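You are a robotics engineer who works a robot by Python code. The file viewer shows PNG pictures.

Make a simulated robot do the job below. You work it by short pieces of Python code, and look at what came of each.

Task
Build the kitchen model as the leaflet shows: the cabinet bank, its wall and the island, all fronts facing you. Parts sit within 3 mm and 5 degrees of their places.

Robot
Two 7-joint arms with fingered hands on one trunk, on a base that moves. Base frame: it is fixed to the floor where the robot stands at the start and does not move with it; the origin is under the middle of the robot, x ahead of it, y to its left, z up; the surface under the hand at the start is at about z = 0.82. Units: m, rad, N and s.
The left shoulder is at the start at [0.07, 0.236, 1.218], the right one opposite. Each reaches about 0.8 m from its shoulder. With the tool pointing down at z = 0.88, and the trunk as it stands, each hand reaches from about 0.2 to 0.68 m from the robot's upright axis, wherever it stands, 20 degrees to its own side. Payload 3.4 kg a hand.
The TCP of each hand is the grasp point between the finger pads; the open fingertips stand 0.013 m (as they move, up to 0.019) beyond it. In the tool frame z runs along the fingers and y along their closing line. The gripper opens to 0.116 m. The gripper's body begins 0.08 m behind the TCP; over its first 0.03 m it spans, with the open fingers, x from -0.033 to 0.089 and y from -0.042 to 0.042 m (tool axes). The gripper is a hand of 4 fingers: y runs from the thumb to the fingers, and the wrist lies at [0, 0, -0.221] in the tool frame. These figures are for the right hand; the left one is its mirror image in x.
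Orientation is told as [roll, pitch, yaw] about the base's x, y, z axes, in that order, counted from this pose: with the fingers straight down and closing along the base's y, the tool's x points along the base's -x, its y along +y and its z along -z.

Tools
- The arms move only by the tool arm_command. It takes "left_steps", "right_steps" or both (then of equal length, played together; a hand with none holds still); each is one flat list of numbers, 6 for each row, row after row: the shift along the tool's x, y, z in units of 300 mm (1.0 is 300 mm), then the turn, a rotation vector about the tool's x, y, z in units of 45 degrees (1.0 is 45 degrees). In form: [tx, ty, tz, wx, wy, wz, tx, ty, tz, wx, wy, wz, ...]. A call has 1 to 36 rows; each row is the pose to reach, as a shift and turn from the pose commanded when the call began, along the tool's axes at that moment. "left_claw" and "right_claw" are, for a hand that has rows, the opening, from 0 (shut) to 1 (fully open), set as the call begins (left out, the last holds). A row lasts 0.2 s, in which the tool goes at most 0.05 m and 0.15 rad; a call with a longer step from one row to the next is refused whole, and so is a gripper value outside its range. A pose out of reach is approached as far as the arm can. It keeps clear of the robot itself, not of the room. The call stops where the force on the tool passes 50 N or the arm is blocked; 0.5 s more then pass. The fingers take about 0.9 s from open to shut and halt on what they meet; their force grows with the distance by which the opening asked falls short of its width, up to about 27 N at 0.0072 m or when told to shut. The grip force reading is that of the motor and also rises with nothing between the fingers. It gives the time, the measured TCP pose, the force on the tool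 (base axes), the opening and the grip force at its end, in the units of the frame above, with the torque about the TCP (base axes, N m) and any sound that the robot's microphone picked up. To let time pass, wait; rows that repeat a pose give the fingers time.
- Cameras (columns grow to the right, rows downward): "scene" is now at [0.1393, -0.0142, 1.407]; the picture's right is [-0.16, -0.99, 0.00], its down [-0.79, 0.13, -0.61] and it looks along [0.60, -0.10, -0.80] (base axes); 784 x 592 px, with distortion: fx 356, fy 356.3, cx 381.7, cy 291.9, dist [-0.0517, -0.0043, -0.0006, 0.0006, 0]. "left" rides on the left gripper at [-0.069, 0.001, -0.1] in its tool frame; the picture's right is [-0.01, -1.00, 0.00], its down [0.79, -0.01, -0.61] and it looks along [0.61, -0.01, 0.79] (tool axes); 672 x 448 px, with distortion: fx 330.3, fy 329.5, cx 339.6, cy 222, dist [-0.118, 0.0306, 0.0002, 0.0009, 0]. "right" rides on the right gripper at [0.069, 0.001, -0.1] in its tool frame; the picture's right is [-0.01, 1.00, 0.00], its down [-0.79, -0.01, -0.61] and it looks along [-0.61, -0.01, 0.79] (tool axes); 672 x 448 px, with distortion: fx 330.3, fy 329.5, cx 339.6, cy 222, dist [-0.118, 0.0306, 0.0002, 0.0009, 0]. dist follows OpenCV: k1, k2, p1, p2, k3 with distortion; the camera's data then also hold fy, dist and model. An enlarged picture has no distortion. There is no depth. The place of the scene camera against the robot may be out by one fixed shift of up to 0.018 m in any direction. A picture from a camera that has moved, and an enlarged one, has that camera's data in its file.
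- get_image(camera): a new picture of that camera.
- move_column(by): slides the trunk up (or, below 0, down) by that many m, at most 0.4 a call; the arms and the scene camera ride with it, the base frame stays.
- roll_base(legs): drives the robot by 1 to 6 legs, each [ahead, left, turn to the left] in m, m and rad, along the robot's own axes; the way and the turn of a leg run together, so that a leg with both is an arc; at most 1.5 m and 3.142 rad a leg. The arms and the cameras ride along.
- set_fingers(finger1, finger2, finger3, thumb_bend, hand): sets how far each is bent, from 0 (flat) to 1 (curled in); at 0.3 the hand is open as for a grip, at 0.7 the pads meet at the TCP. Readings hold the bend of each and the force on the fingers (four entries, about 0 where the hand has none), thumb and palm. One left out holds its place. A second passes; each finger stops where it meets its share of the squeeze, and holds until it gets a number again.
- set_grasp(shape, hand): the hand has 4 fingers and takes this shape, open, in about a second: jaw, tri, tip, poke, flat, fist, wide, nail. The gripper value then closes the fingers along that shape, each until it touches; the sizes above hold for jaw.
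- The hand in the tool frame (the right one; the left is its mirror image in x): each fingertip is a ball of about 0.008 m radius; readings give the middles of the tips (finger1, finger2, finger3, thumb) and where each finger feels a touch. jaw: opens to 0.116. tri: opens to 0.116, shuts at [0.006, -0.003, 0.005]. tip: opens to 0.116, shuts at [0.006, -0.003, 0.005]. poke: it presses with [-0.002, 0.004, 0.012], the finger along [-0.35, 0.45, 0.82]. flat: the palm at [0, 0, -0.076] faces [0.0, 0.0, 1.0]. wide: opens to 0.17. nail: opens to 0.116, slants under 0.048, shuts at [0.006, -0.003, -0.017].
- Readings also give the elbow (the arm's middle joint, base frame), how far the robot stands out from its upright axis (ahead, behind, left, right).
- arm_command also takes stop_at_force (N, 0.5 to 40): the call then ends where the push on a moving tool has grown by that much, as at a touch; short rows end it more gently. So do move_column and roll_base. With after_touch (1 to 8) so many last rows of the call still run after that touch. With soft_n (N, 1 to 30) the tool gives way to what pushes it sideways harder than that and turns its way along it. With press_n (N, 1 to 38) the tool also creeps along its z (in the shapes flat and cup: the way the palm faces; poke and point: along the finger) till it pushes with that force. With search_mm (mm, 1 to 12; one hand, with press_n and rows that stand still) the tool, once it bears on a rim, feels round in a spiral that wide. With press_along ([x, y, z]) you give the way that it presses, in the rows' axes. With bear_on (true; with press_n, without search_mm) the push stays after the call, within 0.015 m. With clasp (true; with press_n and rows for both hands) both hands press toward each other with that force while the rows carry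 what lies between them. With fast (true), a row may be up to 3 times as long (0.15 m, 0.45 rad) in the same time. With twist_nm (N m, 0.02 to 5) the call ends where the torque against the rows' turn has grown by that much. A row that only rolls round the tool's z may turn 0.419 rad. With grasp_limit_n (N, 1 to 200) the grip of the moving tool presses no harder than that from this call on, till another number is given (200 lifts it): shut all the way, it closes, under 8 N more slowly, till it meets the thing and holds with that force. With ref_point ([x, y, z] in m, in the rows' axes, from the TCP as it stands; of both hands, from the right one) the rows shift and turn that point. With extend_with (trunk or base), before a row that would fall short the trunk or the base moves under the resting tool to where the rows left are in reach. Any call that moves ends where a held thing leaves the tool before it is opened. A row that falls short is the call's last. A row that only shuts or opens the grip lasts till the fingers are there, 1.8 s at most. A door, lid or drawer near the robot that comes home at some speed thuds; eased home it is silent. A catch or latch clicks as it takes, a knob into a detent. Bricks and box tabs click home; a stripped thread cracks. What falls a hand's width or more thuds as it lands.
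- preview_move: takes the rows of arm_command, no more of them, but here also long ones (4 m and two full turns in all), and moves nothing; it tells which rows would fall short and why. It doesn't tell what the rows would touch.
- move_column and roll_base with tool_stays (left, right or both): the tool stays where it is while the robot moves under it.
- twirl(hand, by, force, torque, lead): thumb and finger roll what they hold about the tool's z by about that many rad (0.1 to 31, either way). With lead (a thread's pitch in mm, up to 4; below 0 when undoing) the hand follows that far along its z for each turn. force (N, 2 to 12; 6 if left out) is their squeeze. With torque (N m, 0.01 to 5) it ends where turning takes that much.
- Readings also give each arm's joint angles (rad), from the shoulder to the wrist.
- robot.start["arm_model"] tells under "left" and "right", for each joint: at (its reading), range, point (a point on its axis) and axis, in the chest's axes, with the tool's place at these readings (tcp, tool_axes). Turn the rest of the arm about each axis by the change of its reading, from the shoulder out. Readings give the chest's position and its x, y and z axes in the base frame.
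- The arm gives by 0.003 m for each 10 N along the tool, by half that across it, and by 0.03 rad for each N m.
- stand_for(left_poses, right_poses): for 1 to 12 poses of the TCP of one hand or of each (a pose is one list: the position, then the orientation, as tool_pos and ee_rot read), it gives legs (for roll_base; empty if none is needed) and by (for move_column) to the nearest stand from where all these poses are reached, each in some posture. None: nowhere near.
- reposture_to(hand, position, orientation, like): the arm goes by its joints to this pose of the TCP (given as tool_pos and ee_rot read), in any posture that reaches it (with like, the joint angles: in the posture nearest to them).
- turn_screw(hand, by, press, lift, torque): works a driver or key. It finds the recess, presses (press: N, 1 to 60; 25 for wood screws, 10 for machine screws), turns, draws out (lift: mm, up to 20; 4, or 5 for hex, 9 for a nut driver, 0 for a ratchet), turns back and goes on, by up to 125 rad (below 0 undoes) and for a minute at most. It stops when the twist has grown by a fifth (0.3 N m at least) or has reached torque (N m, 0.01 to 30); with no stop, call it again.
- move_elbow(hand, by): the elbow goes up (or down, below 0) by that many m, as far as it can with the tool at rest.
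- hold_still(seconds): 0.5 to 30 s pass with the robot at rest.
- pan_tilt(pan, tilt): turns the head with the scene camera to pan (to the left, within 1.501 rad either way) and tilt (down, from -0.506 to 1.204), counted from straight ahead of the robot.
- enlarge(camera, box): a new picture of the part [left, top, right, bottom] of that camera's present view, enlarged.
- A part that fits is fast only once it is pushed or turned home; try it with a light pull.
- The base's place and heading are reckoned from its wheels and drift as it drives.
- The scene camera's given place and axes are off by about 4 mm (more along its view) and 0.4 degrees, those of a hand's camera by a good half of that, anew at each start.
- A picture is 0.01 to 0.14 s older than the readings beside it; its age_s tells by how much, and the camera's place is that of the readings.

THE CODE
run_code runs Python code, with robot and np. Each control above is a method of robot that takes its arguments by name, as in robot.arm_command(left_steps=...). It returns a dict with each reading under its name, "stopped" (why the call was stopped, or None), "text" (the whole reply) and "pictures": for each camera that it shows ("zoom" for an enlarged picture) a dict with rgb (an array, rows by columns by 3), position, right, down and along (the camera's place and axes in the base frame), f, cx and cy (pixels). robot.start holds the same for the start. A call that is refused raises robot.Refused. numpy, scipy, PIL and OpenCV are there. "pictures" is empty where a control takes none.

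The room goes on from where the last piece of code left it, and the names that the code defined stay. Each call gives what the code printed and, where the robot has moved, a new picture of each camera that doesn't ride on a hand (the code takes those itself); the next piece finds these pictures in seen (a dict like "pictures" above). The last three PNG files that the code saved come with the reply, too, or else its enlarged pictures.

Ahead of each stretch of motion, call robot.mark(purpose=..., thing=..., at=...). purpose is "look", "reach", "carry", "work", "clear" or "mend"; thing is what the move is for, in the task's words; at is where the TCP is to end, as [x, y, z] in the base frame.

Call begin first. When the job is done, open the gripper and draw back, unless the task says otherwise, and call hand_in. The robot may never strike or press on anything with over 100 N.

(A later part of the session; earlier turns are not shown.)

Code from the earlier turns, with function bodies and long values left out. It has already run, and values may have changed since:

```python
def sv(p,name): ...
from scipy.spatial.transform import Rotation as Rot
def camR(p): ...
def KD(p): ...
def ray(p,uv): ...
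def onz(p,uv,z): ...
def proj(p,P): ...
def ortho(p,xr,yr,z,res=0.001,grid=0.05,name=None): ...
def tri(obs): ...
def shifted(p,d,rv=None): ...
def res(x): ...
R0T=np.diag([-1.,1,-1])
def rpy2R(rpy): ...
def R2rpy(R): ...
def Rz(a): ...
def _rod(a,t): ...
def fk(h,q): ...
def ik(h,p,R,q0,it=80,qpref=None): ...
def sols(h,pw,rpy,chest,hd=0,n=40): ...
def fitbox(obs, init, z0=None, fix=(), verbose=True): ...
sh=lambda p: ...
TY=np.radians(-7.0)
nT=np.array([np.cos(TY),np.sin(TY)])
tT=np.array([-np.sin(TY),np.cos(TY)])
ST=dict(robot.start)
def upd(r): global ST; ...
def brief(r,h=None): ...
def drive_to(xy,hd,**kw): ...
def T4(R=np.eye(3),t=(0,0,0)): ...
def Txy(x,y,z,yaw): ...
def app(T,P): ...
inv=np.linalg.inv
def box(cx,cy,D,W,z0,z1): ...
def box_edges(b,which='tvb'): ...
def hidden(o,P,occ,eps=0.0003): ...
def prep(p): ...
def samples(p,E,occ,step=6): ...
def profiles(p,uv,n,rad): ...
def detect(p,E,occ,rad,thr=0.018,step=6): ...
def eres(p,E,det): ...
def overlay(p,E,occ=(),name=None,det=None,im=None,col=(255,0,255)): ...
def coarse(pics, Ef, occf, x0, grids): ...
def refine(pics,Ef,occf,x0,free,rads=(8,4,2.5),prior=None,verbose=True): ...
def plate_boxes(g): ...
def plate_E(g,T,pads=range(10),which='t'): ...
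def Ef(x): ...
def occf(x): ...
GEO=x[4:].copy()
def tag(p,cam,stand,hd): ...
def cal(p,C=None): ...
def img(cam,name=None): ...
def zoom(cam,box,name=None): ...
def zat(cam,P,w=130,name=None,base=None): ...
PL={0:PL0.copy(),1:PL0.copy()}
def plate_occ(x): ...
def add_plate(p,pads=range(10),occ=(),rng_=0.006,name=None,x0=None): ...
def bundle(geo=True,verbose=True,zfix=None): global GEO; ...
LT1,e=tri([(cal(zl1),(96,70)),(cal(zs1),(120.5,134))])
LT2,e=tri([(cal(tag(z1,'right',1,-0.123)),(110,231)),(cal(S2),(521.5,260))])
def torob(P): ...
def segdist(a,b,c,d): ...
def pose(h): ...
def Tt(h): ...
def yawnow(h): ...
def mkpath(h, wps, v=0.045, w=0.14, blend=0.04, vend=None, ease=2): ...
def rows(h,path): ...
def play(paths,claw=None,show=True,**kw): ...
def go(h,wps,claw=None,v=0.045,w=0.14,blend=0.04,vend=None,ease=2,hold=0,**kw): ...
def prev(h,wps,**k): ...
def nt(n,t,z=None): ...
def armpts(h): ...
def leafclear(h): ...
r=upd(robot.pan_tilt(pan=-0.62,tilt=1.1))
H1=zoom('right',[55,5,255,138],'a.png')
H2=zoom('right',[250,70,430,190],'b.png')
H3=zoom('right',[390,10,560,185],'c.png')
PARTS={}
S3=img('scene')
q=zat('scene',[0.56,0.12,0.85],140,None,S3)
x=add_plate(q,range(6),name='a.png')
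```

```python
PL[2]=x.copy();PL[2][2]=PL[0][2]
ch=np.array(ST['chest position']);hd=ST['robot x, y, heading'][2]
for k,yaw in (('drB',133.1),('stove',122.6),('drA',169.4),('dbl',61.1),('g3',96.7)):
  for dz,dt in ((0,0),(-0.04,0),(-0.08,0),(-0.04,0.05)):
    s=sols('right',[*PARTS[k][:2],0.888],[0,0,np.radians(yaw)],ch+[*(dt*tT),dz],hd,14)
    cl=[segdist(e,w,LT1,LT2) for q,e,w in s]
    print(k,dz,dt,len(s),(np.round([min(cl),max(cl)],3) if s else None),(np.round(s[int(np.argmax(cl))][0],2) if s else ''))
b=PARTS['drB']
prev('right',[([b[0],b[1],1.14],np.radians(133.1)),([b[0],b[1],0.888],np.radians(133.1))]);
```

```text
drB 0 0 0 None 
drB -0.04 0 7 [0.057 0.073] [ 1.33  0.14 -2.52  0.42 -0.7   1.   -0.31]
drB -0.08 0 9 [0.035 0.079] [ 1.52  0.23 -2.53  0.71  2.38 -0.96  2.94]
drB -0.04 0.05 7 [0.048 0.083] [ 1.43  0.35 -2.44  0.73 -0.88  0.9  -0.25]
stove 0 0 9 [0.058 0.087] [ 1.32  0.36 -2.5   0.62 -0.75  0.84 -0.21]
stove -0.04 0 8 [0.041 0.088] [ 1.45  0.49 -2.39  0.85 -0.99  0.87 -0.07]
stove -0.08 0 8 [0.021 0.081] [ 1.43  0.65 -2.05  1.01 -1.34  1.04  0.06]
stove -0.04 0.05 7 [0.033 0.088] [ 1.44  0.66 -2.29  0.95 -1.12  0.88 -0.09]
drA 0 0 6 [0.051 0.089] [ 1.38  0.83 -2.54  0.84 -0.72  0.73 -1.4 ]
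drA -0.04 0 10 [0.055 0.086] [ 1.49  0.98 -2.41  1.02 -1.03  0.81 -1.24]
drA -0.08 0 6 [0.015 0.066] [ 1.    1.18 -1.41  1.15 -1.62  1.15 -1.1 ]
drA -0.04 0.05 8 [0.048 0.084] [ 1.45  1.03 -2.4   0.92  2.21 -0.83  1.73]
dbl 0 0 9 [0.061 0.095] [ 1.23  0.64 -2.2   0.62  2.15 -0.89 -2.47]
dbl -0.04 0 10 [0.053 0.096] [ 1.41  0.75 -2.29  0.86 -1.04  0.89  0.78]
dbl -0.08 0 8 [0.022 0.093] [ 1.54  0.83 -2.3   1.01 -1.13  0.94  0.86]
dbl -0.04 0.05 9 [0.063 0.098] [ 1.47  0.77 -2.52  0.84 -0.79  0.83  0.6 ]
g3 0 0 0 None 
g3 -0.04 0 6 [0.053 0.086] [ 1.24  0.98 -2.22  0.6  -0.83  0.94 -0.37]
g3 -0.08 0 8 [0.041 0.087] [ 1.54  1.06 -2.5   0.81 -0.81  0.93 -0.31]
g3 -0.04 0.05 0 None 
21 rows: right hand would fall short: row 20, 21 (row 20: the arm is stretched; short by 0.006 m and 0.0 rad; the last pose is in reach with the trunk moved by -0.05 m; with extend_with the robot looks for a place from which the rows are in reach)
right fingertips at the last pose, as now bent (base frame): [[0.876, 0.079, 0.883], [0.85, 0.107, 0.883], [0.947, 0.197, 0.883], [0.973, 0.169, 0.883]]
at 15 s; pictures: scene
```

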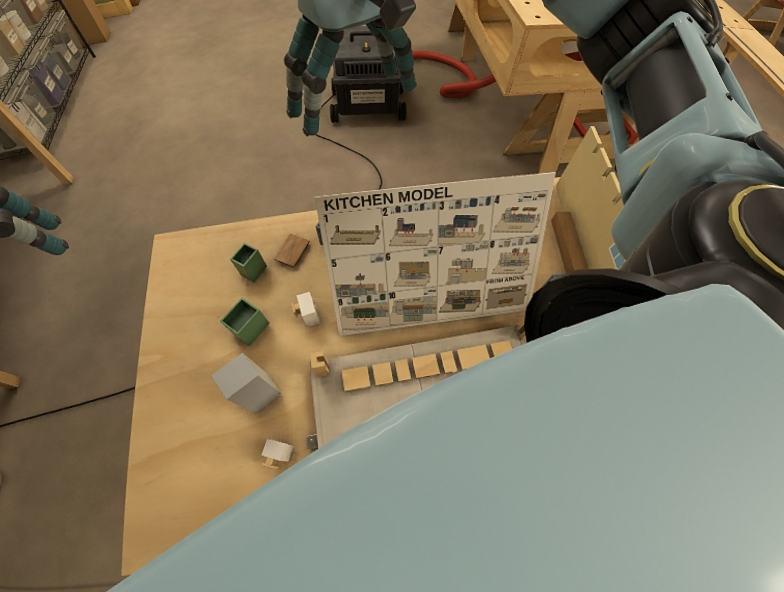

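```python
robot.mark(purpose="reach",thing="blue drawer cabinet",at=[0.913,0.139,0.888])
upd(robot.set_grasp(shape='jaw',hand='right'))
b=PARTS['drB'];ya=np.radians(133.1)
r=go('right',[([b[0],b[1],1.21],ya-0.35),([b[0],b[1],1.04],ya)],claw=0.052,blend=0.07)
print('clear',leafclear('right'))
r=upd(robot.move_column(by=-0.045));brief(r,'right')
print('clear',leafclear('right'),ST['right_fingertips'])
upd(robot.pan_tilt(pan=-0.3,tilt=1.1))
R4=img('right','a.png')
```

```text
right pos [0.9097 0.138  1.0413] rot [ -0.1   0.  132.8] F [-0.1, -0.4, -0.9] open 0.0515 gf 0.1 elb [0.6756, -0.055, 1.3215] q [1.321, 0.541, -1.51, 1.011, -1.717, 1.396, 0.04]
t 21.0 stopped None base [0.274, 0.1858, 0.313] chest [0.2745, 0.1865, 1.3801] {"right joints allow a turn about the tool's z of": [2.967, -2.967]}
clear 0.195
right pos [0.9103 0.1373 0.9968] rot [ -0.1   0.  132.8] F [0.0, 0.0, 0.9] open 0.0515 gf 0.2 elb [0.6764, -0.0529, 1.2799] q [1.316, 0.538, -1.518, 1.002, -1.714, 1.384, 0.037]
t 22.3 stopped None base [0.274, 0.1858, 0.313] chest [0.2746, 0.186, 1.3404] {}
clear 0.153 [[0.0188, 0.0345, 0.0053], [-0.0189, 0.0342, 0.005], [-0.0186, -0.0338, 0.0049], [0.0192, -0.0341, 0.005]]
at 24 s; pictures: scene, a.png
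```

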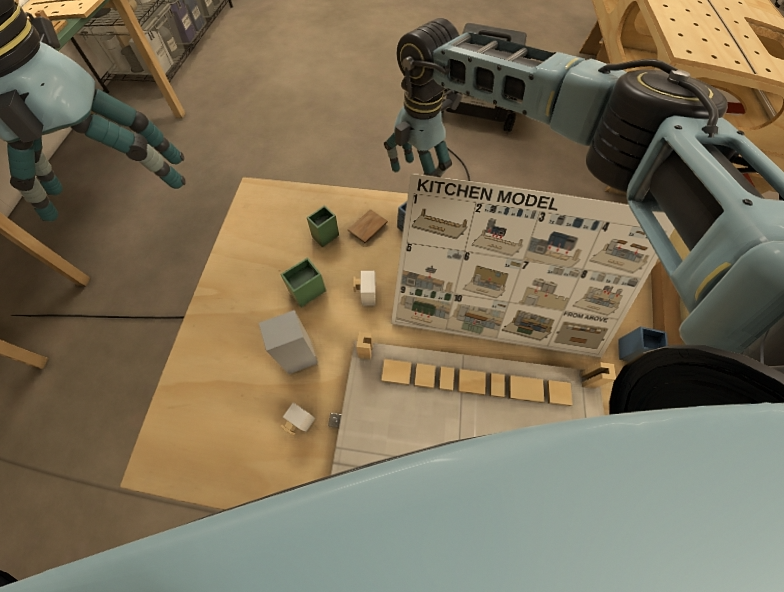

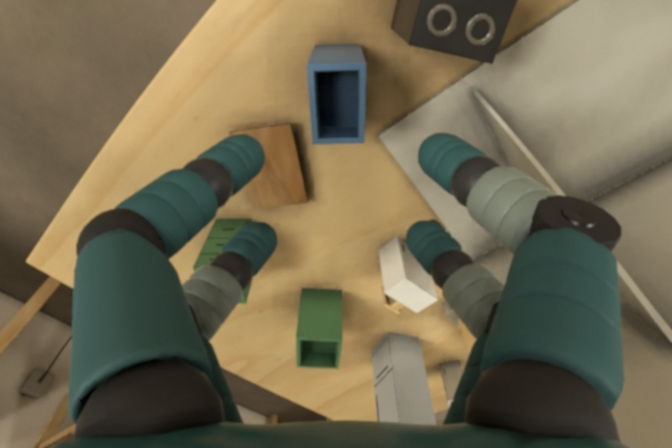

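```python
def unit_local(D,W,H,wall=None,which='tvb'):
    E=box_edges(box(0,0,D,W,0,H),which)
    if wall: E+=box_edges(box(0,0,D-2*wall,W-2*wall,0,H),'t')
    return np.array(E)
def fitpart(pics,x0,free=(0,1,3),rng_=0.005,occ=(),name=None,rim=True,which='tv',rads=(7,4,2.5),prior=None):
    # x: x,y,ztop,yaw,D,W,H,wall
    T=lambda x:Txy(x[0],x[1],x[2]-x[6],x[3])
    Ef=lambda x:app(T(x),unit_local(x[4],x[5],x[6],x[7] if rim else None,which))
    oc=lambda x:[(T(x),box(0,0,x[4],x[5],0,x[6]))]+list(occ)
    x=np.array(x0,float)
    if rng_:
        g=np.arange(-rng_,rng_+1e-6,0.0005);x=coarse(pics[:1],Ef,oc,x,{0:g,1:g,3:np.radians(np.arange(-3,3.1,1))})
    x=refine(pics,Ef,oc,x,free,rads,prior)
    print('xy %.4f %.4f top %.4f yaw %.2f D %.4f W %.4f H %.4f wall %.4f'%(x[0],x[1],x[2],np.degrees(x[3]),*x[4:8]))
    if name: overlay(pics[0],Ef(x),oc(x),name)
    return x
def p8(b,wall=0.004): return np.array([b[0],b[1],b[6]+b[5],b[2],b[3],b[4],b[5],wall])
G1=zat('right',[0.913,0.139,0.88],200,None,R4)
xb=fitpart([cal(G1)],p8(PARTS['drB']),(0,1,3,4,5,7),name='a.png')
xb2=fitpart([cal(H2)],p8(PARTS['drB']),(0,1,3,4,5,7))
xb=fitpart([cal(G1),cal(H2)],xb,(0,1,2,3,4,5,6,7),name='b.png',which='tvb',rads=(10,6,3))
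G1b=zat('right',[0.88,0.26,0.85],260,'c.png',R4)
```

```text
n [287] med|r| 0.19 px
xy 0.9134 0.1360 top 0.8906 yaw -46.36 D 0.0505 W 0.0345 H 0.0686 wall 0.0039
  n [129] med|r| 0.08 px
xy 0.9137 0.1380 top 0.8906 yaw -46.33 D 0.0498 W 0.0338 H 0.0686 wall 0.0039
  n [313, 83] med|r| 0.22 px
xy 0.9127 0.1367 top 0.8873 yaw -46.34 D 0.0513 W 0.0350 H 0.0777 wall 0.0040
at 24 s; pictures: a.png, b.png, c.png
```

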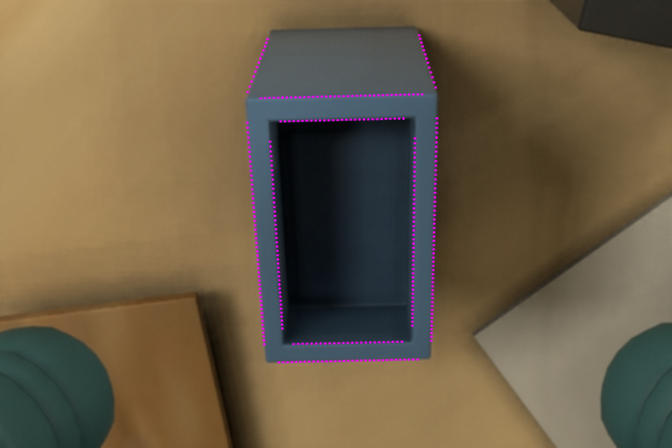

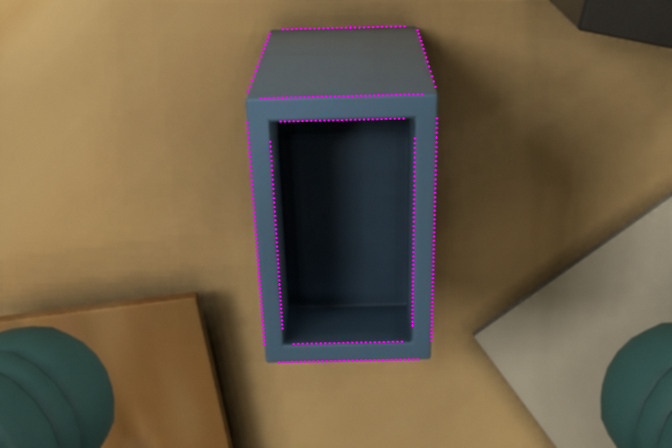

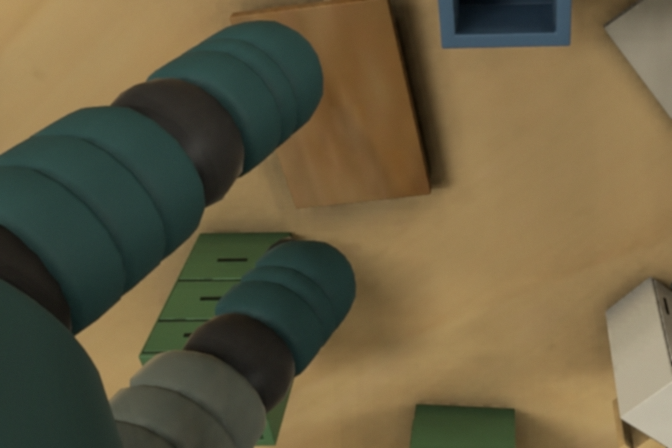

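```python
ya=np.radians(133.65)
tg=np.array([0.9132,0.1365,0.886])+0.002*np.array([np.cos(ya),np.sin(ya),0])
r=go('right',[([tg[0],tg[1],0.96],ya),(tg,ya)],v=0.03,stop_at_force=6)
print('clear',leafclear('right'),tg)
R5=img('right','a.png')
S4=img('scene');zat('scene',[0.82,0.07,1.1],200,'b.png',S4);
```

```text
right pos [0.9116 0.1397 0.8851] rot [  0.2   0.  133.8] F [0.6, 0.3, 0.2] open 0.0515 gf 0.0 elb [0.6596, 0.0095, 1.2287] q [1.143, 0.293, -1.531, 0.538, -1.714, 1.178, -0.187]
t 29.2 stopped None base [0.274, 0.1859, 0.313] chest [0.2749, 0.1864, 1.3404] {"right joints allow a turn about the tool's z of": [3.142, -2.793]}
clear 0.065 [0.9118 0.1379 0.886 ]
at 29 s; pictures: scene, a.png, b.png
```

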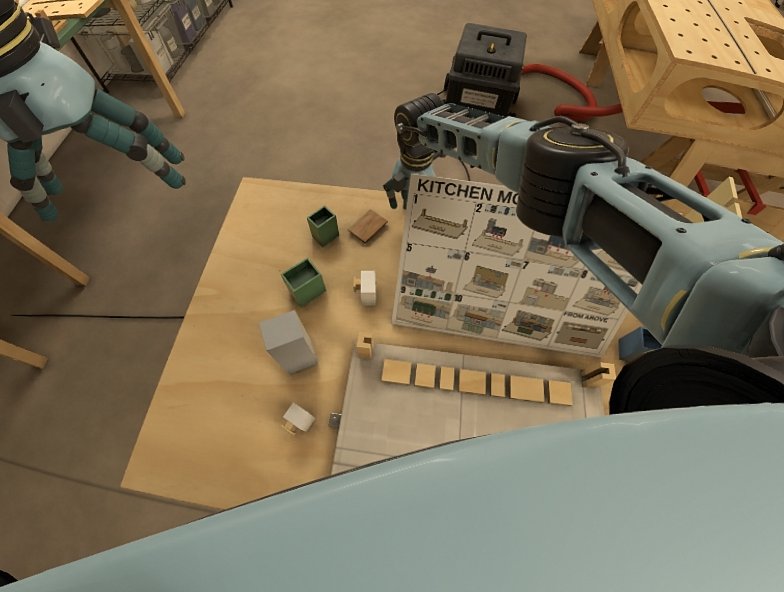

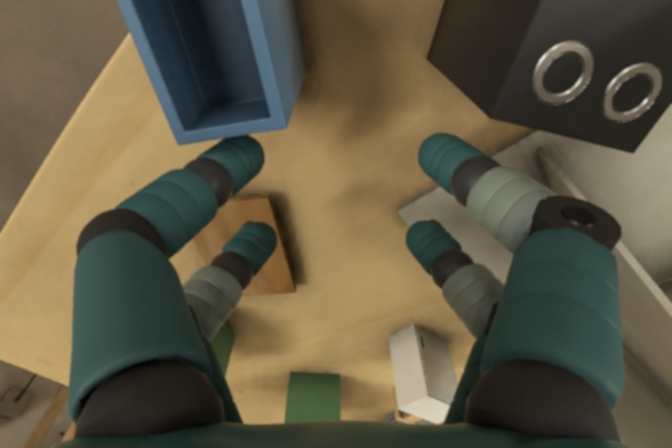

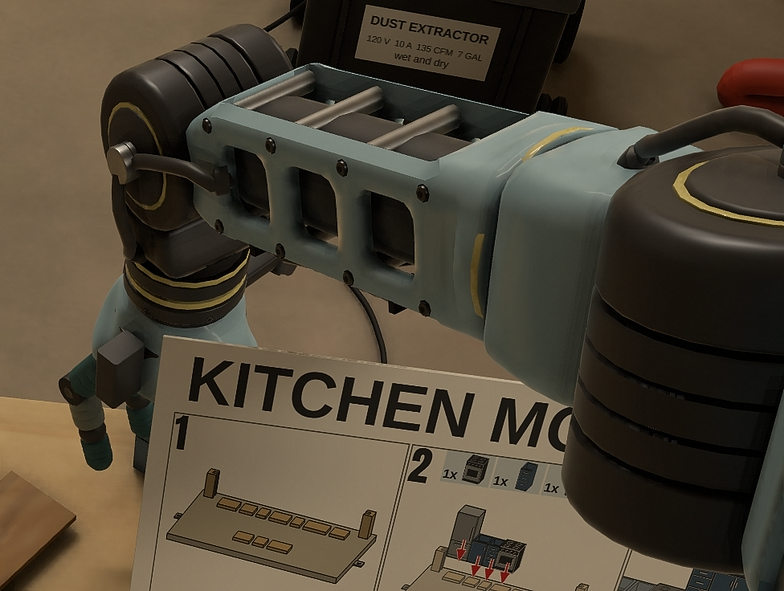

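```python
print(r['text'])
R5b=img('right')
xb0=np.array([0.9132,0.1365,0.893,np.radians(-46.35),0.05,0.034,0.071,0.004])
def partE(x,rim=True): return app(Txy(x[0],x[1],x[2]-x[6],x[3]),unit_local(x[4],x[5],x[6],x[7] if rim else None))
E=np.r_[partE(xb0),partE(p8(PARTS['stove']),False)]
overlay(cal(R5b),E,(),'a.png')
print({k:v for k,v in R5b.items() if k not in('rgb','g','teal')})
G2=zoom('right',[90,0,390,200],'b.png')
S4b=zoom('scene',[350,160,450,235],'c.png')
```

```text
time_s: 29.2
left_tool_pos: [0.6607, 0.4848, 1.2302]
left_ee_rot: [0.0, 0.002, 0.313]
left_wrist_force: [-0.6, -0.4, -0.3]
left_wrist_torque: [0.03, 0.01, -0.01]
left_opening: 0.1159
left_grasp_force: 0.1
left_shape: jaw
left_bend: [0.3, 0.3, 0.3, 0.3]
left_finger forces: [0.0, 0.0, 0.0, 0.0, 0.0, 0.0]
left_fingertips: [[-0.0187, 0.0662, 0.005], [0.0191, 0.0664, 0.0052], [0.0191, -0.0667, 0.0046], [-0.0182, -0.0656, 0.0047]]
left_joint angles: [1.456, 0.688, -1.077, 1.768, -1.581, 1.998, -0.517]
left_elbow: [0.432, 0.6491, 1.3268]
right_tool_pos: [0.9116, 0.1397, 0.8851]
right_ee_rot: [0.003, 0.0, 2.336]
right_wrist_force: [0.6, 0.3, 0.2]
right_wrist_torque: [-0.02, 0.02, -0.02]
right_opening: 0.0515
right_grasp_force: 0.0
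right_shape: jaw
right_bend: [0.52, 0.52, 0.52, 0.52]
right_finger forces: [0.0, 0.0, 0.0, 0.0, 0.0, 0.0]
right_fingertips: [[0.0188, 0.0345, 0.0053], [-0.0189, 0.0342, 0.005], [-0.0186, -0.0338, 0.0049], [0.0192, -0.0341, 0.005]]
right_joint angles: [1.143, 0.293, -1.531, 0.538, -1.714, 1.178, -0.187]
right_elbow: [0.6596, 0.0095, 1.2287]
right joints allow a turn about the tool's z of: [3.142, -2.793]
trunk travel left (down, up): [-0.844, 0.096]
robot x, y, heading: [0.274, 0.1859, 0.313]
stands out: [0.667, 0.263, 0.465, 0.345]
chest position: [0.2749, 0.1864, 1.3404]
chest axes: [[0.9512, 0.3084, -0.0034], [-0.3084, 0.9512, -0.0001], [0.0032, 0.0011, 1.0]]
head pan, tilt: [-0.3, 1.101]
{'position': array([0.9593, 0.0889, 0.9866]), 'right': array([-0.728 , -0.6855,  0.0018]), 'down': array([-0.5431,  0.5784,  0.6088]), 'along': array([-0.4184,  0.4422, -0.7933]), 'f': 330.3, 'cx': 339.6, 'cy': 222.0, 'fy': 329.5, 'dist': array([-0.118 ,  0.0306,  0.0002,  0.0009,  0.    ]), 'model': 'radial', 'age_s': 0.099, 'cam': 'right', 'stand': 2, 'hd': 0.313}
at 29 s; pictures: a.png, b.png, c.png
```

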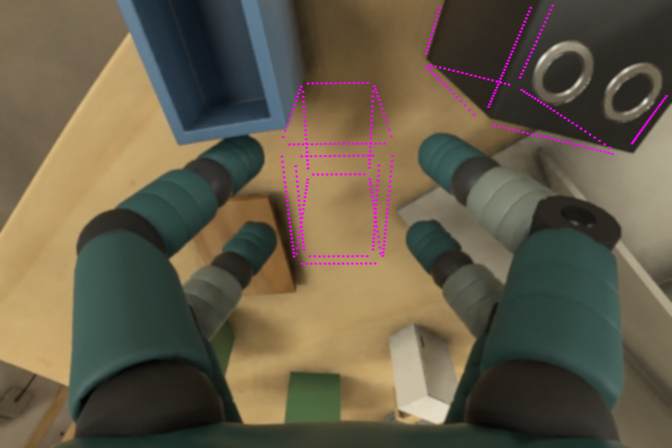

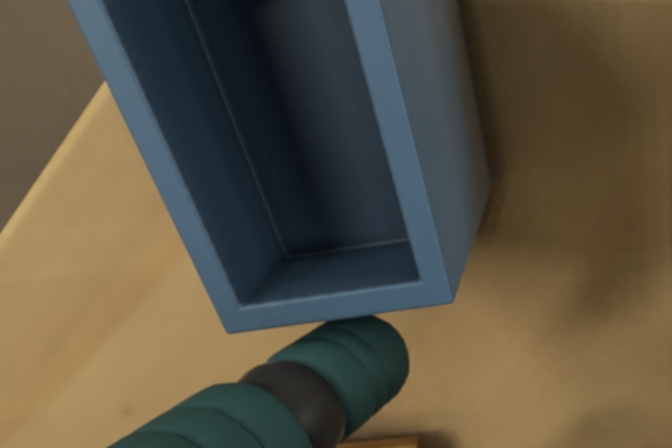

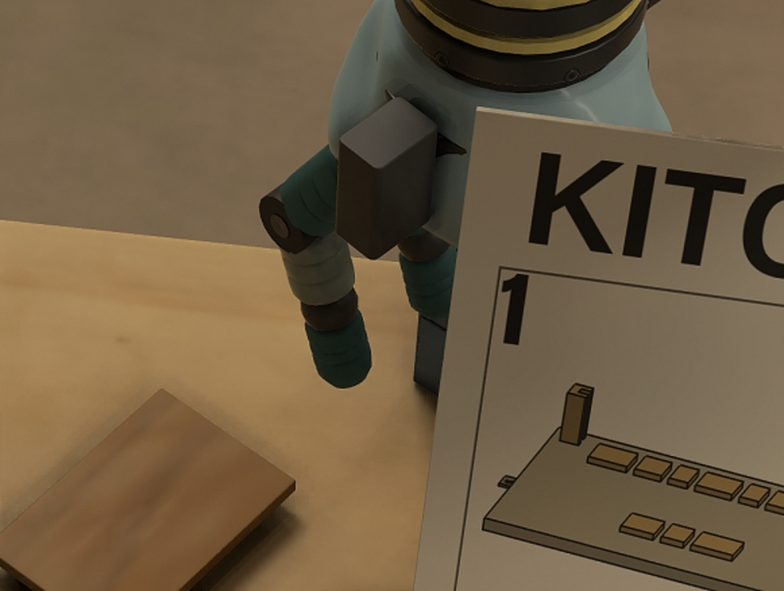

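```python
c=cal(G2)
P=onz(c,[(227,333),(453,301)],0.893);print(P,np.linalg.norm(P[0]-P[1]))
print(onz(c,[(490,185)],0.822))
e=P[1]-P[0];yw=np.arctan2(e[0],-e[1])
m=P.mean(0);cands=[yw,yw+np.pi]
yw=[a for a in cands if np.cos(a-np.radians(-46))>0][0]
x0=np.array([m[0]+0.025*np.cos(yw),m[1]+0.025*np.sin(yw),0.893,yw,0.05,0.034,0.071,0.004])
xb=fitpart([c],x0,(0,1,2,3),rng_=0.002,name='a.png')
print('n',xb[:2]@nT, 'corners n',partE(xb,False)[:,0,:2]@nT)
te=onz(cal(R5b),[(128,35),(0,238)],0.822);print('table back edge n',te[:,:2]@nT)
keep=dict(ST)
ST.update({'right_tool_pos':[0.9103,0.1373,0.9968],'right_ee_rot':[-0.002,0,np.radians(132.8)],'right_joint angles':[1.316,0.538,-1.518,1.002,-1.714,1.384,0.037]})
pp=mkpath('right',[([tg[0],tg[1],0.96],ya),(tg,ya)],v=0.03);print(np.array(rows('right',pp)).reshape(-1,6))
ST.update(keep)
```

```text
[[0.9661 0.1517 0.893 ]
 [0.9445 0.1246 0.893 ]] 0.03459833730857505
[[0.9449 0.1249 0.822 ]]
  n [325] med|r| 0.76 px
xy 0.9747 0.1216 top 0.8950 yaw -38.72 D 0.0500 W 0.0340 H 0.0710 wall 0.0040
n 0.9526461209324549 corners n [0.9224 0.9224 0.9224 0.965  0.965  0.965  0.9828 0.9828 0.9828 0.9403 0.9403 0.9403]
table back edge n [0.9894 0.9899]
[[ 0.0007 -0.0019  0.0461 -0.001  -0.     -0.0071]
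 [ 0.0016 -0.0043  0.1385 -0.0022 -0.     -0.0165]
 [ 0.0019 -0.0047  0.2308 -0.0025 -0.     -0.0188]
 [ 0.0019 -0.0045  0.3232 -0.0025 -0.     -0.0189]
 [ 0.0019 -0.0044  0.3693 -0.0025 -0.     -0.0189]]
at 29 s; pictures: a.png
```

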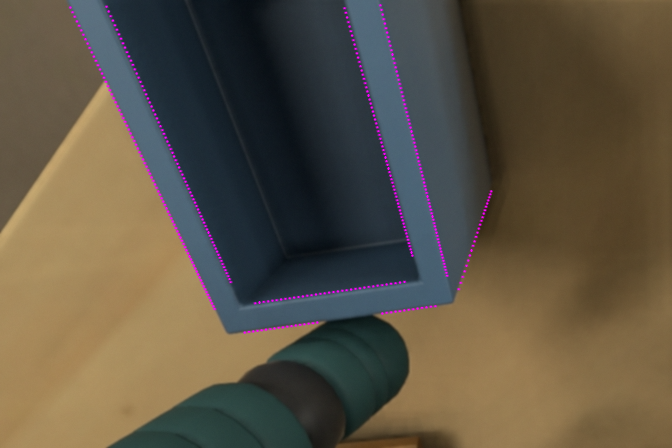

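```python
robot.mark(purpose="mend",thing="blue drawer cabinet",at=[0.975,0.122,0.886])
ya=np.radians(141.3)
r=go('right',[([0.908,0.141,0.94],np.radians(133.8)),([0.94,0.13,1.01],ya)],v=0.035,blend=0.02)
r=drive_to(nt(0.224,0.28),TY+np.radians(38),tool_stays='right');STAND=3;PL[3]=PL[2].copy();brief(r)
print('clear',leafclear('right'))
R6=img('right','a.png')
```

```text
right pos [0.9395 0.1298 1.0092] rot [ -0.2   0.2 141.2] F [0.2, 0.7, -0.4] open 0.0515 gf 0.1 elb [0.6824, -0.0271, 1.2866] q [1.349, 0.456, -1.504, 0.789, -1.693, 1.401, -0.244]
t 31.7 stopped None base [0.274, 0.1858, 0.313] chest [0.2751, 0.1864, 1.3404] {"right joints allow a turn about the tool's z of": [3.142, -2.618]}
left pos [0.5696 0.6261 1.23  ] rot [ 0.1  0.1 30.7] F [0.3, 0.2, -0.5] open 0.1159 gf 0.2 elb [0.3083, 0.7353, 1.3282] q [1.456, 0.684, -1.079, 1.763, -1.585, 1.998, -0.518]
right pos [0.9388 0.1239 1.0096] rot [ -0.1   0.1 140.9] F [0.1, 0.1, -0.1] open 0.0515 gf 0.0 elb [0.6802, -0.032, 1.2963] q [1.269, 1.059, -1.463, 1.169, -1.648, 1.365, -0.243]
t 34.3 stopped None base [0.2535, 0.2478, 0.535] chest [0.2587, 0.2493, 1.3407] {}
clear 0.174
at 34 s; pictures: scene, a.png
```

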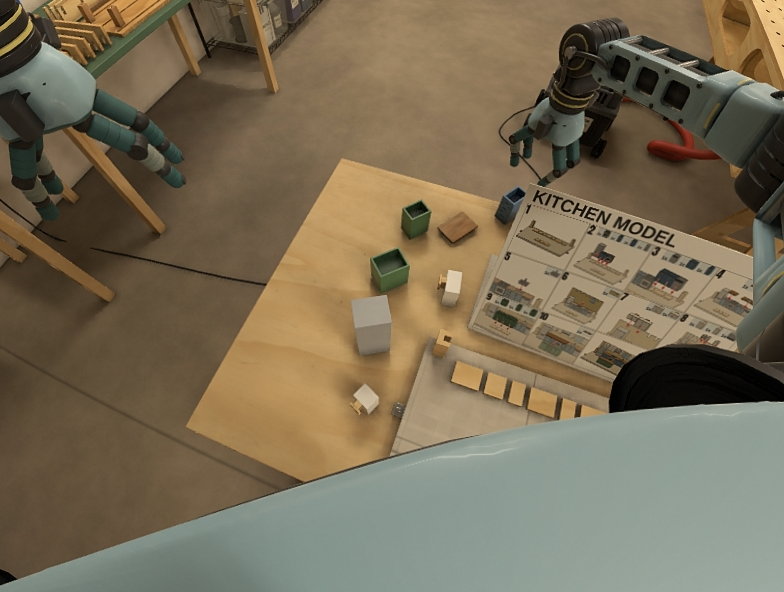

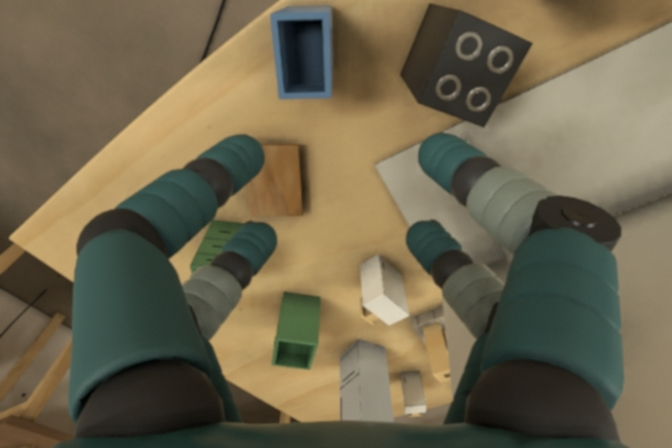

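```python
G3=zoom('right',[215,0,395,120])
xb=fitpart([cal(G3)],xb,(0,1,2,3),name='a.png')
G3s=zoom('right',[370,0,570,133])
st=PARTS['stove'];xs=fitpart([cal(G3s)],p8(st),(0,1,3,4,5,6),rim=False,name='b.png',which='tvb')
r=upd(robot.move_column(by=-0.045));brief(r,'right')
ya=xb[3]+np.pi
prev('right',[([xb[0],xb[1],0.935],ya),([xb[0],xb[1],0.886],ya)]);
```

```text
n [321] med|r| 0.34 px
xy 0.9749 0.1218 top 0.8940 yaw -38.89 D 0.0500 W 0.0340 H 0.0710 wall 0.0040
  n [259] med|r| 0.10 px
xy 0.9027 0.0452 top 0.8990 yaw 32.53 D 0.0494 W 0.0568 H 0.0788 wall 0.0040
right pos [0.9391 0.1244 0.9661] rot [ -0.1   0.1 140.9] F [-0.9, -0.1, -0.2] open 0.0515 gf 0.0 elb [0.6804, -0.0341, 1.2555] q [1.267, 1.058, -1.463, 1.166, -1.648, 1.363, -0.244]
t 35.5 stopped None base [0.2536, 0.2478, 0.535] chest [0.2569, 0.2499, 1.2965] {}
4 rows: every row is in reach
right fingertips at the last pose, as now bent (base frame): [[0.968, 0.084, 0.88], [0.938, 0.108, 0.88], [0.981, 0.161, 0.88], [1.011, 0.137, 0.88]]
at 36 s; pictures: scene, a.png, b.png
```

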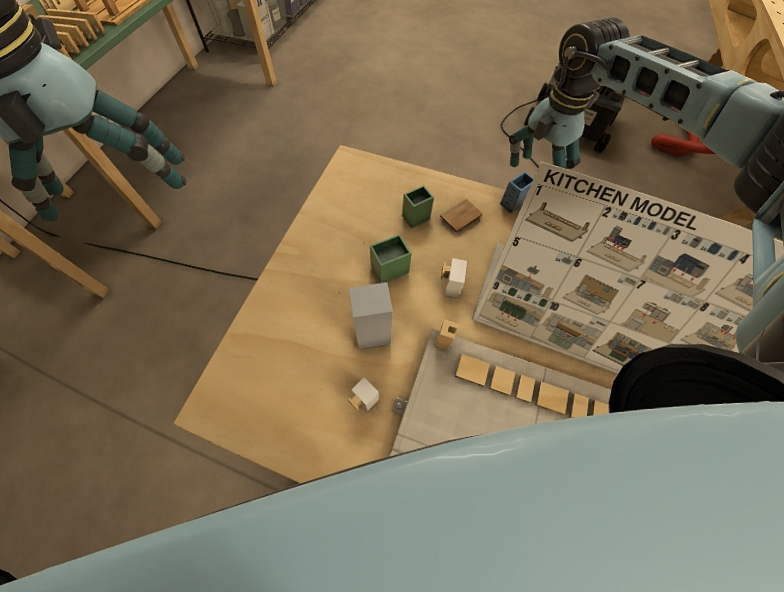

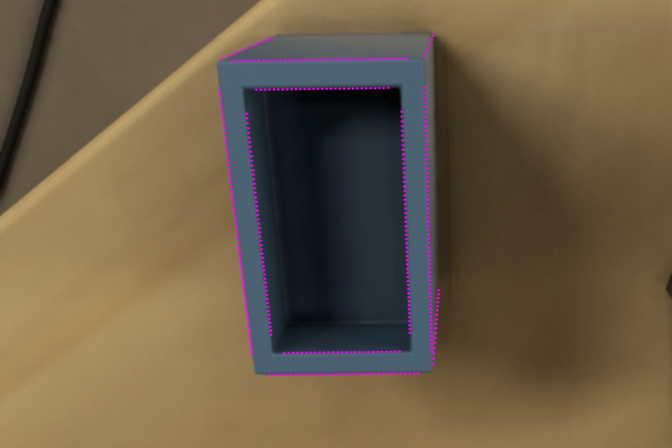

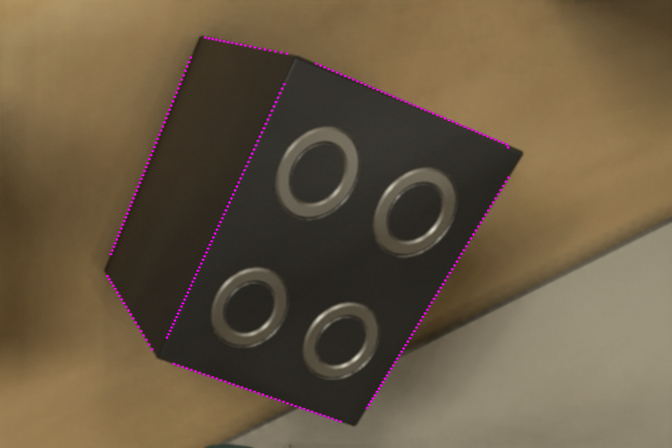

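```python
robot.mark(purpose="reach",thing="blue drawer cabinet",at=[0.975,0.122,0.886])
r=go('right',[([xb[0],xb[1],0.945],ya),([xb[0],xb[1],0.922],ya)],v=0.025,blend=0.015)
R7=img('right');G4=zat('right',[xb[0],xb[1],0.88],330,None,R7)
x2=fitpart([cal(G4)],xb,(0,1,2,3),name='a.png')
print(app(inv(Tt('right')),x2[:3]),leafclear('right'))
if np.linalg.norm(x2[:2]-xb[:2])<0.004:
    r=go('right',[([x2[0],x2[1],0.886],x2[3]+np.pi)],v=0.02,stop_at_force=4)
    print('clear',leafclear('right'))
    R8=img('right','b.png')
```

```text
right pos [0.9745 0.1226 0.9204] rot [  0.    0.1 140.9] F [0.3, 0.1, -0.9] open 0.0515 gf 0.1 elb [0.692, 0.0216, 1.2302] q [1.216, 0.829, -1.456, 0.735, -1.621, 1.29, -0.456]
t 37.6 stopped None base [0.2535, 0.2478, 0.535] chest [0.2574, 0.2503, 1.2965] {"right joints allow a turn about the tool's z of": [3.491, -2.443]}
  n [238] med|r| 0.24 px
xy 0.9754 0.1223 top 0.8943 yaw -38.81 D 0.0500 W 0.0340 H 0.0710 wall 0.0040
[ 0.0008 -0.0003  0.0261] 0.103
right pos [0.9756 0.1215 0.8872] rot [ -0.1  -0.1 141.5] F [0.1, -0.8, -1.0] open 0.0515 gf 0.1 elb [0.6947, 0.0485, 1.2123] q [1.162, 0.728, -1.447, 0.557, -1.6, 1.23, -0.548]
t 39.5 stopped None base [0.2536, 0.2478, 0.535] chest [0.2574, 0.2504, 1.2965] {"right joints allow a turn about the tool's z of": [3.491, -2.443]}
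clear 0.079
at 40 s; pictures: scene, a.png, b.png
```

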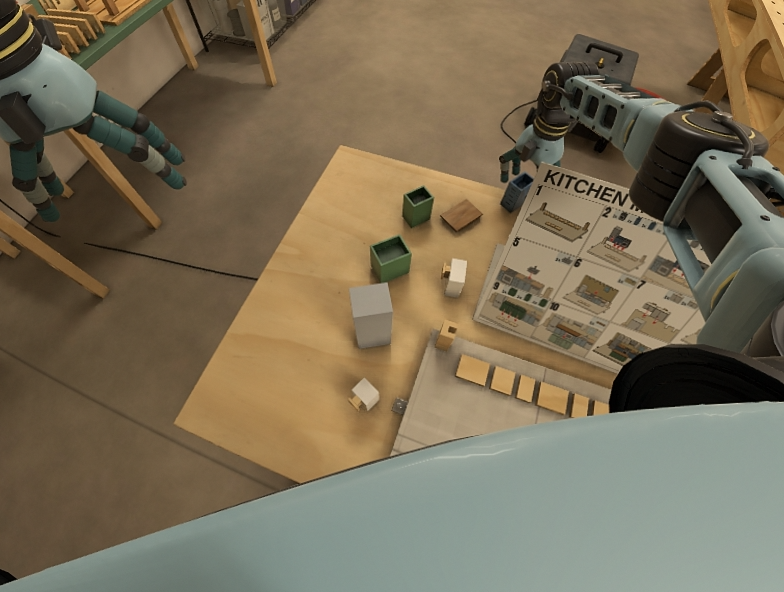

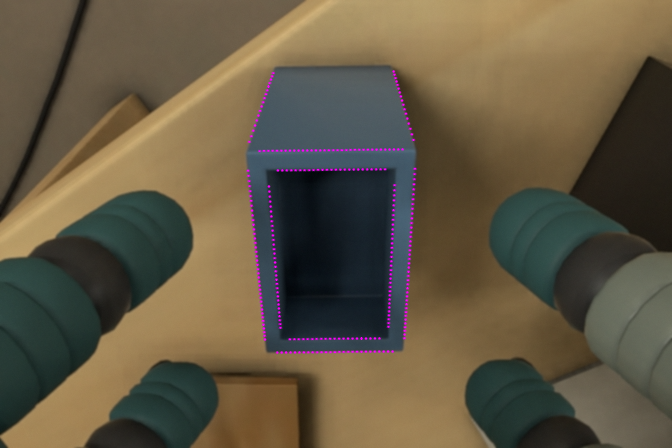

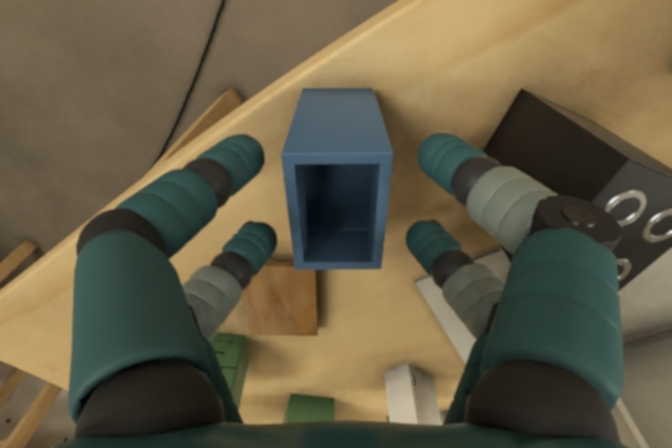

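```python
G5=zoom('right',[220,70,460,290]);x3=fitpart([cal(G5)],x2,(0,1,2,3),rng_=0.002)
def stay(h,n=1): return [pose(h)]*n
def grip(h,width=0.0,lim=12,n=1):
    r=play({h:stay(h,n)},{h:width},grasp_limit_n=lim)
    print(r[h+'_finger forces'],r[h+'_fingertips']);return r
r=grip('right',0.0,12)
print(r['text'][-600:])
G6=zoom('right',[220,70,460,290])
def T6(x): return T4(Rot.from_rotvec(x[3:6]).as_matrix(),x[:3])
def fit6(pics,T0,El,boxes,free=range(6),rng_=0.003,occ=(),name=None,rads=(7,4,2.5),sig=None):
    # T0: world pose of the object's frame; x: small motion in the object's frame
    Tf=lambda x:T0@T6(x)
    Ef=lambda x:app(Tf(x),El)
    oc=lambda x:[(Tf(x),b) for b in boxes]+list(occ)
    x=np.zeros(6)
    if rng_:
        g=np.arange(-rng_,rng_+1e-6,0.0004);x=coarse(pics[:1],Ef,oc,x,{0:g,1:g,5:np.radians(np.arange(-3,3.1,1))})
    x=refine(pics,Ef,oc,x,free,rads,(lambda xx:xx/np.array(sig)) if sig is not None else None)
    print('  fit6 d(mm)',(x[:3]*1000).round(2),'rot(deg)',np.degrees(x[3:]).round(2))
    if name: overlay(pics[0],Ef(x),oc(x),name)
    return Tf(x)
def unit_model(D,W,H,wall=0.004,which='tv'):
    # frame at the top centre
    return unit_local(D,W,H,wall,which)-[0,0,H],[box(0,0,D,W,-H,0)]
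M=unit_model(0.05,0.034,0.071)
To=fit6([cal(G6)],Txy(*x3[:4]),*M,name='a.png')
print(inv(Tt('right'))@To)
x4=fitpart([cal(G6)],x3,(0,1,2,3,5,6,7),rng_=0.002,which='tvb')
```

```text
n [297] med|r| 0.32 px
xy 0.9759 0.1214 top 0.8944 yaw -38.71 D 0.0500 W 0.0340 H 0.0710 wall 0.0040
right pos [0.9757 0.1215 0.8868] rot [ -0.1   0.  141.5] F [-0.1, -1.3, -0.5] open 0.0294 gf 11.8 elb [0.6947, 0.0485, 1.2123] q [1.162, 0.728, -1.449, 0.557, -1.602, 1.23, -0.546]
t 41.1 stopped None base [0.2536, 0.2478, 0.535] chest [0.2587, 0.2501, 1.2959] {'left_mean force': [0.0, 0.02, -0.06], 'right_mean force': [0.11, 0.03, 0.34], 'right_touch': [[0.0187, 0.0184, 0.0033], [-0.0176, 0.0175, 0.0035], [-0.0195, -0.017, 0.0042], [0.018, -0.0156, 0.004]], "right joints allow a turn about the tool's z of": [3.491, -2.443]}
[11.2, 10.9, 10.3, 0.1, 11.8, 0.0] [[0.0189, 0.0242, 0.0046], [-0.0192, 0.0227, 0.0033], [-0.0186, -0.0216, 0.0038], [0.0182, -0.0208, 0.0046]]
0208, 0.0046]]
right_touch: [[0.0187, 0.0184, 0.0033], [-0.0176, 0.0175, 0.0035], [-0.0195, -0.017, 0.0042], [0.018, -0.0156, 0.004]]
right_joint angles: [1.162, 0.728, -1.449, 0.557, -1.602, 1.23, -0.546]
right_elbow: [0.6947, 0.0485, 1.2123]
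right joints allow a turn about the tool's z of: [3.491, -2.443]
trunk travel left (down, up): [-0.802, 0.138]
robot x, y, heading: [0.2536, 0.2478, 0.535]
stands out: [0.621, 0.263, 0.464, 0.572]
chest position: [0.2587, 0.2501, 1.2959]
chest axes: [[0.8593, 0.5114, -0.0033], [-0.5114, 0.8593, 0.0008], [0.0032, 0.001, 1.0]]
head pan, tilt: [-0.3, 1.101]
  n [248] med|r| 0.21 px
  fit6 d(mm) [ 0.28 -2.71  1.09] rot(deg) [ 1.86  0.01 -0.77]
[[ 0.9999  0.0164 -0.0002  0.0005]
 [ 0.0164 -0.9994  0.0315  0.0027]
 [ 0.0004 -0.0315 -0.9995 -0.0086]
 [ 0.      0.      0.      1.    ]]
  n [248] med|r| 0.41 px
xy 0.9744 0.1193 top 0.8952 yaw -38.96 D 0.0500 W 0.0342 H 0.0730 wall 0.0039
at 41 s; pictures: scene, a.png
```

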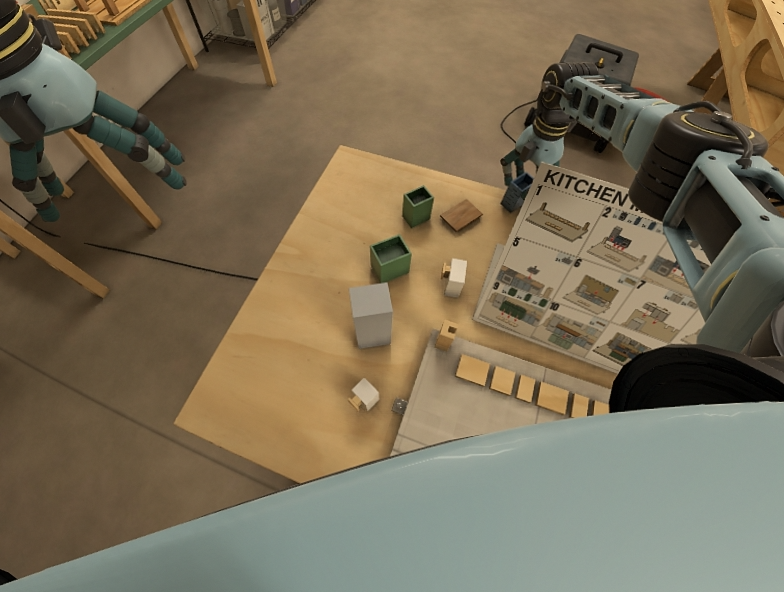

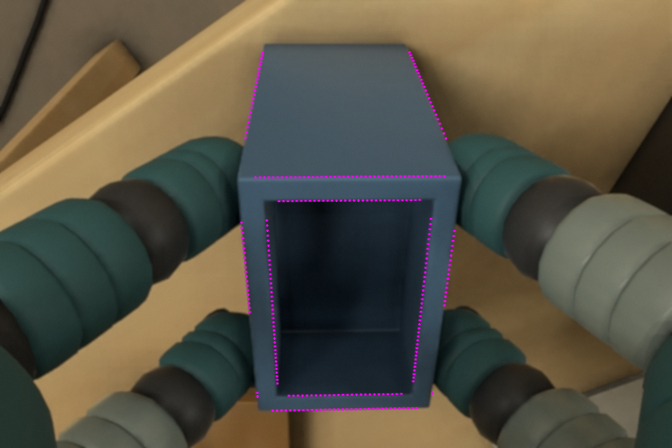

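```python
robot.mark(purpose="carry",thing="blue drawer cabinet",at=[0.552,0.085,0.91])
p,_=pose('right')
r=go('right',[([p[0],p[1],0.97],None),([0.92,0.11,1.115],np.radians(150))],v=0.04,blend=0.04)
r=upd(robot.move_column(by=0.075))
r=drive_to(nt(0.245,0.20),TY+np.radians(25));STAND=4;PL[4]=PL[2].copy();brief(r)
S5=img('scene')
q=zat('scene',[0.56,0.12,0.85],140,None,S5);x=add_plate(q,range(6));PL[4]=x.copy();PL[4][2]=PL[0][2]
q=zat('scene',[0.54,-0.05,0.85],140,None,S5);x=add_plate(q,range(3,7))
def padT(i,st=None):
    pl=PL[STAND if st is None else st];return Txy(*pl)@T4(t=(0 if i<7 else GEO[21],GEO[i],0))
c=padT(2)[:3,3];yp=PL[4][3]+np.pi
prev('right',[([0.68,0.07,1.185],yp),([c[0],c[1],1.05],yp),([c[0],c[1],0.90],yp)],blend=0.06);
```

```text
right pos [0.9198 0.111  1.1162] rot [  0.   0. 150.] F [0.4, -0.1, 0.0] open 0.0294 gf 12.1 elb [0.6715, -0.0614, 1.2943] q [1.51, 1.192, -1.354, 1.365, -1.628, 1.721, -0.344]
t 43.1 stopped None base [0.2535, 0.2478, 0.535] chest [0.2584, 0.2498, 1.2959] {'right_touch': [[0.0192, 0.0183, 0.0038], [-0.0163, 0.0176, 0.0042], [-0.0188, -0.0163, 0.0048], [0.0183, -0.0162, 0.0043]], "right joints allow a turn about the tool's z of": [3.316, -2.618]}
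left pos [0.6571 0.4701 1.2597] rot [ 0.  0. 18.] F [-0.3, -0.4, -0.3] open 0.1159 gf 0.0 elb [0.4288, 0.6349, 1.3569] q [1.449, 0.682, -1.075, 1.763, -1.59, 2.0, -0.518]
right pos [ 0.8871 -0.1075  1.1908] rot [  0.2  -0.1 137.3] F [0.4, -0.5, -0.9] open 0.0293 gf 12.0 elb [0.6041, -0.2255, 1.37] q [1.52, 1.19, -1.365, 1.361, -1.623, 1.723, -0.344]
t 46.6 stopped None base [0.2676, 0.1738, 0.311] chest [0.2713, 0.1732, 1.3698] {'right_touch': [[0.0194, 0.0181, 0.0047], [-0.0186, 0.0171, 0.0036], [-0.0192, -0.0165, 0.0038], [0.0189, -0.0164, 0.004]]}
scene 4 d [-0.0481 -0.5549  1.6159  0.8396] n 337 med 0.14
scene 4 d [-0.2008  0.3309  2.5184 -0.171 ] n 319 med 0.12
15 rows: right hand would fall short: row 10, 11, 12 (row 10: joint 4 at its end (1 is at the shoulder); short by 0.043 m and 0.0 rad; another posture of the arm reaches the last pose; with extend_with the robot looks for a place from which the rows are in reach)
right fingertips at the last pose, as now bent (base frame): [[0.569, 0.056, 0.895], [0.531, 0.061, 0.895], [0.537, 0.106, 0.895], [0.575, 0.1, 0.895]]
at 47 s; pictures: scene, 135_zoom.png, 136_zoom.png
```

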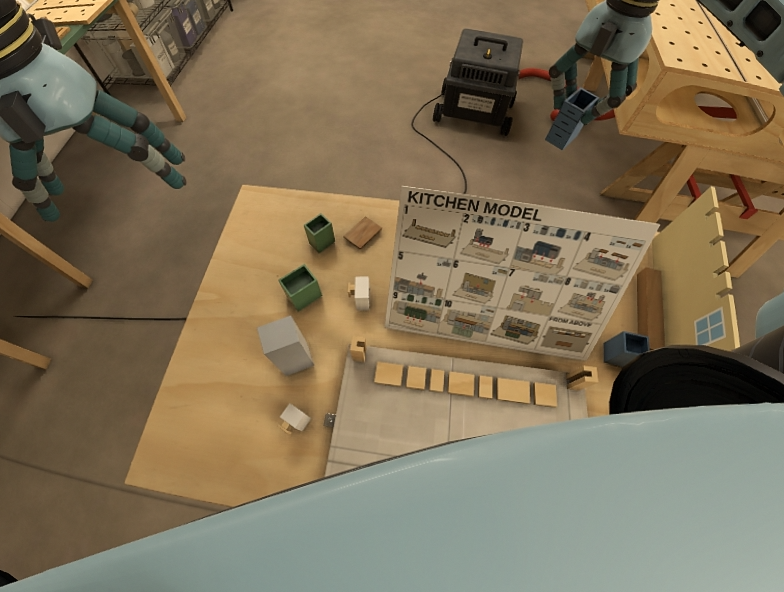

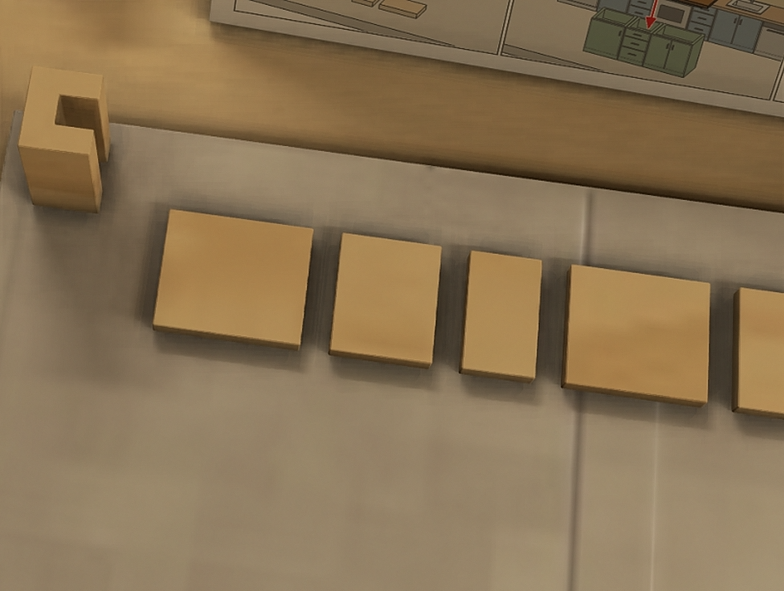

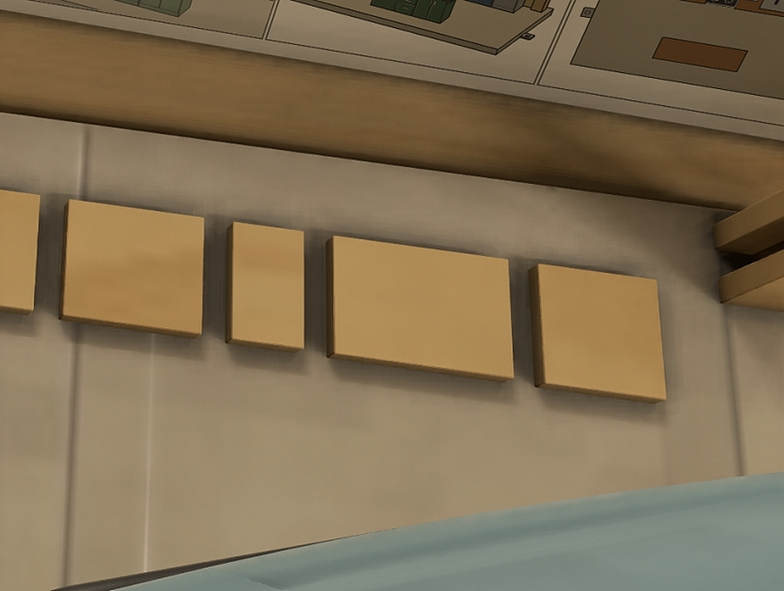

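```python
wp=[(nt(0.715,0.14,1.185),yp-0.15),(nt(0.60,0.153,1.03),yp),([c[0],c[1],0.975],yp),([c[0],c[1],0.955],yp)]
r=prev('right',wp,blend=[0.06,0.05,0.01])
if 'every row' in r['text']:
    r=go('right',wp,blend=[0.06,0.05,0.01],vend=0.015)
    R9=img('right','a.png')
```

```text
13 rows: every row is in reach
right fingertips at the last pose, as now bent (base frame): [[0.569, 0.056, 0.95], [0.531, 0.061, 0.95], [0.537, 0.106, 0.95], [0.574, 0.1, 0.95]]
right pos [0.5526 0.0823 0.9542] rot [ -0.1   0.1 173. ] F [0.0, 0.4, -0.4] open 0.0289 gf 12.5 elb [0.5967, -0.2051, 1.2712] q [0.953, 1.044, -1.806, 2.388, -2.374, 1.316, 0.36]
t 50.9 stopped None base [0.2676, 0.1738, 0.311] chest [0.2707, 0.1697, 1.3712] {'right_touch': [[0.0189, 0.0181, 0.0042], [-0.0181, 0.0167, 0.004], [-0.019, -0.0165, 0.0046], [0.0182, -0.0168, 0.0055]], "right joints allow a turn about the tool's z of": [2.793, -3.665]}
at 51 s; pictures: scene, a.png
```

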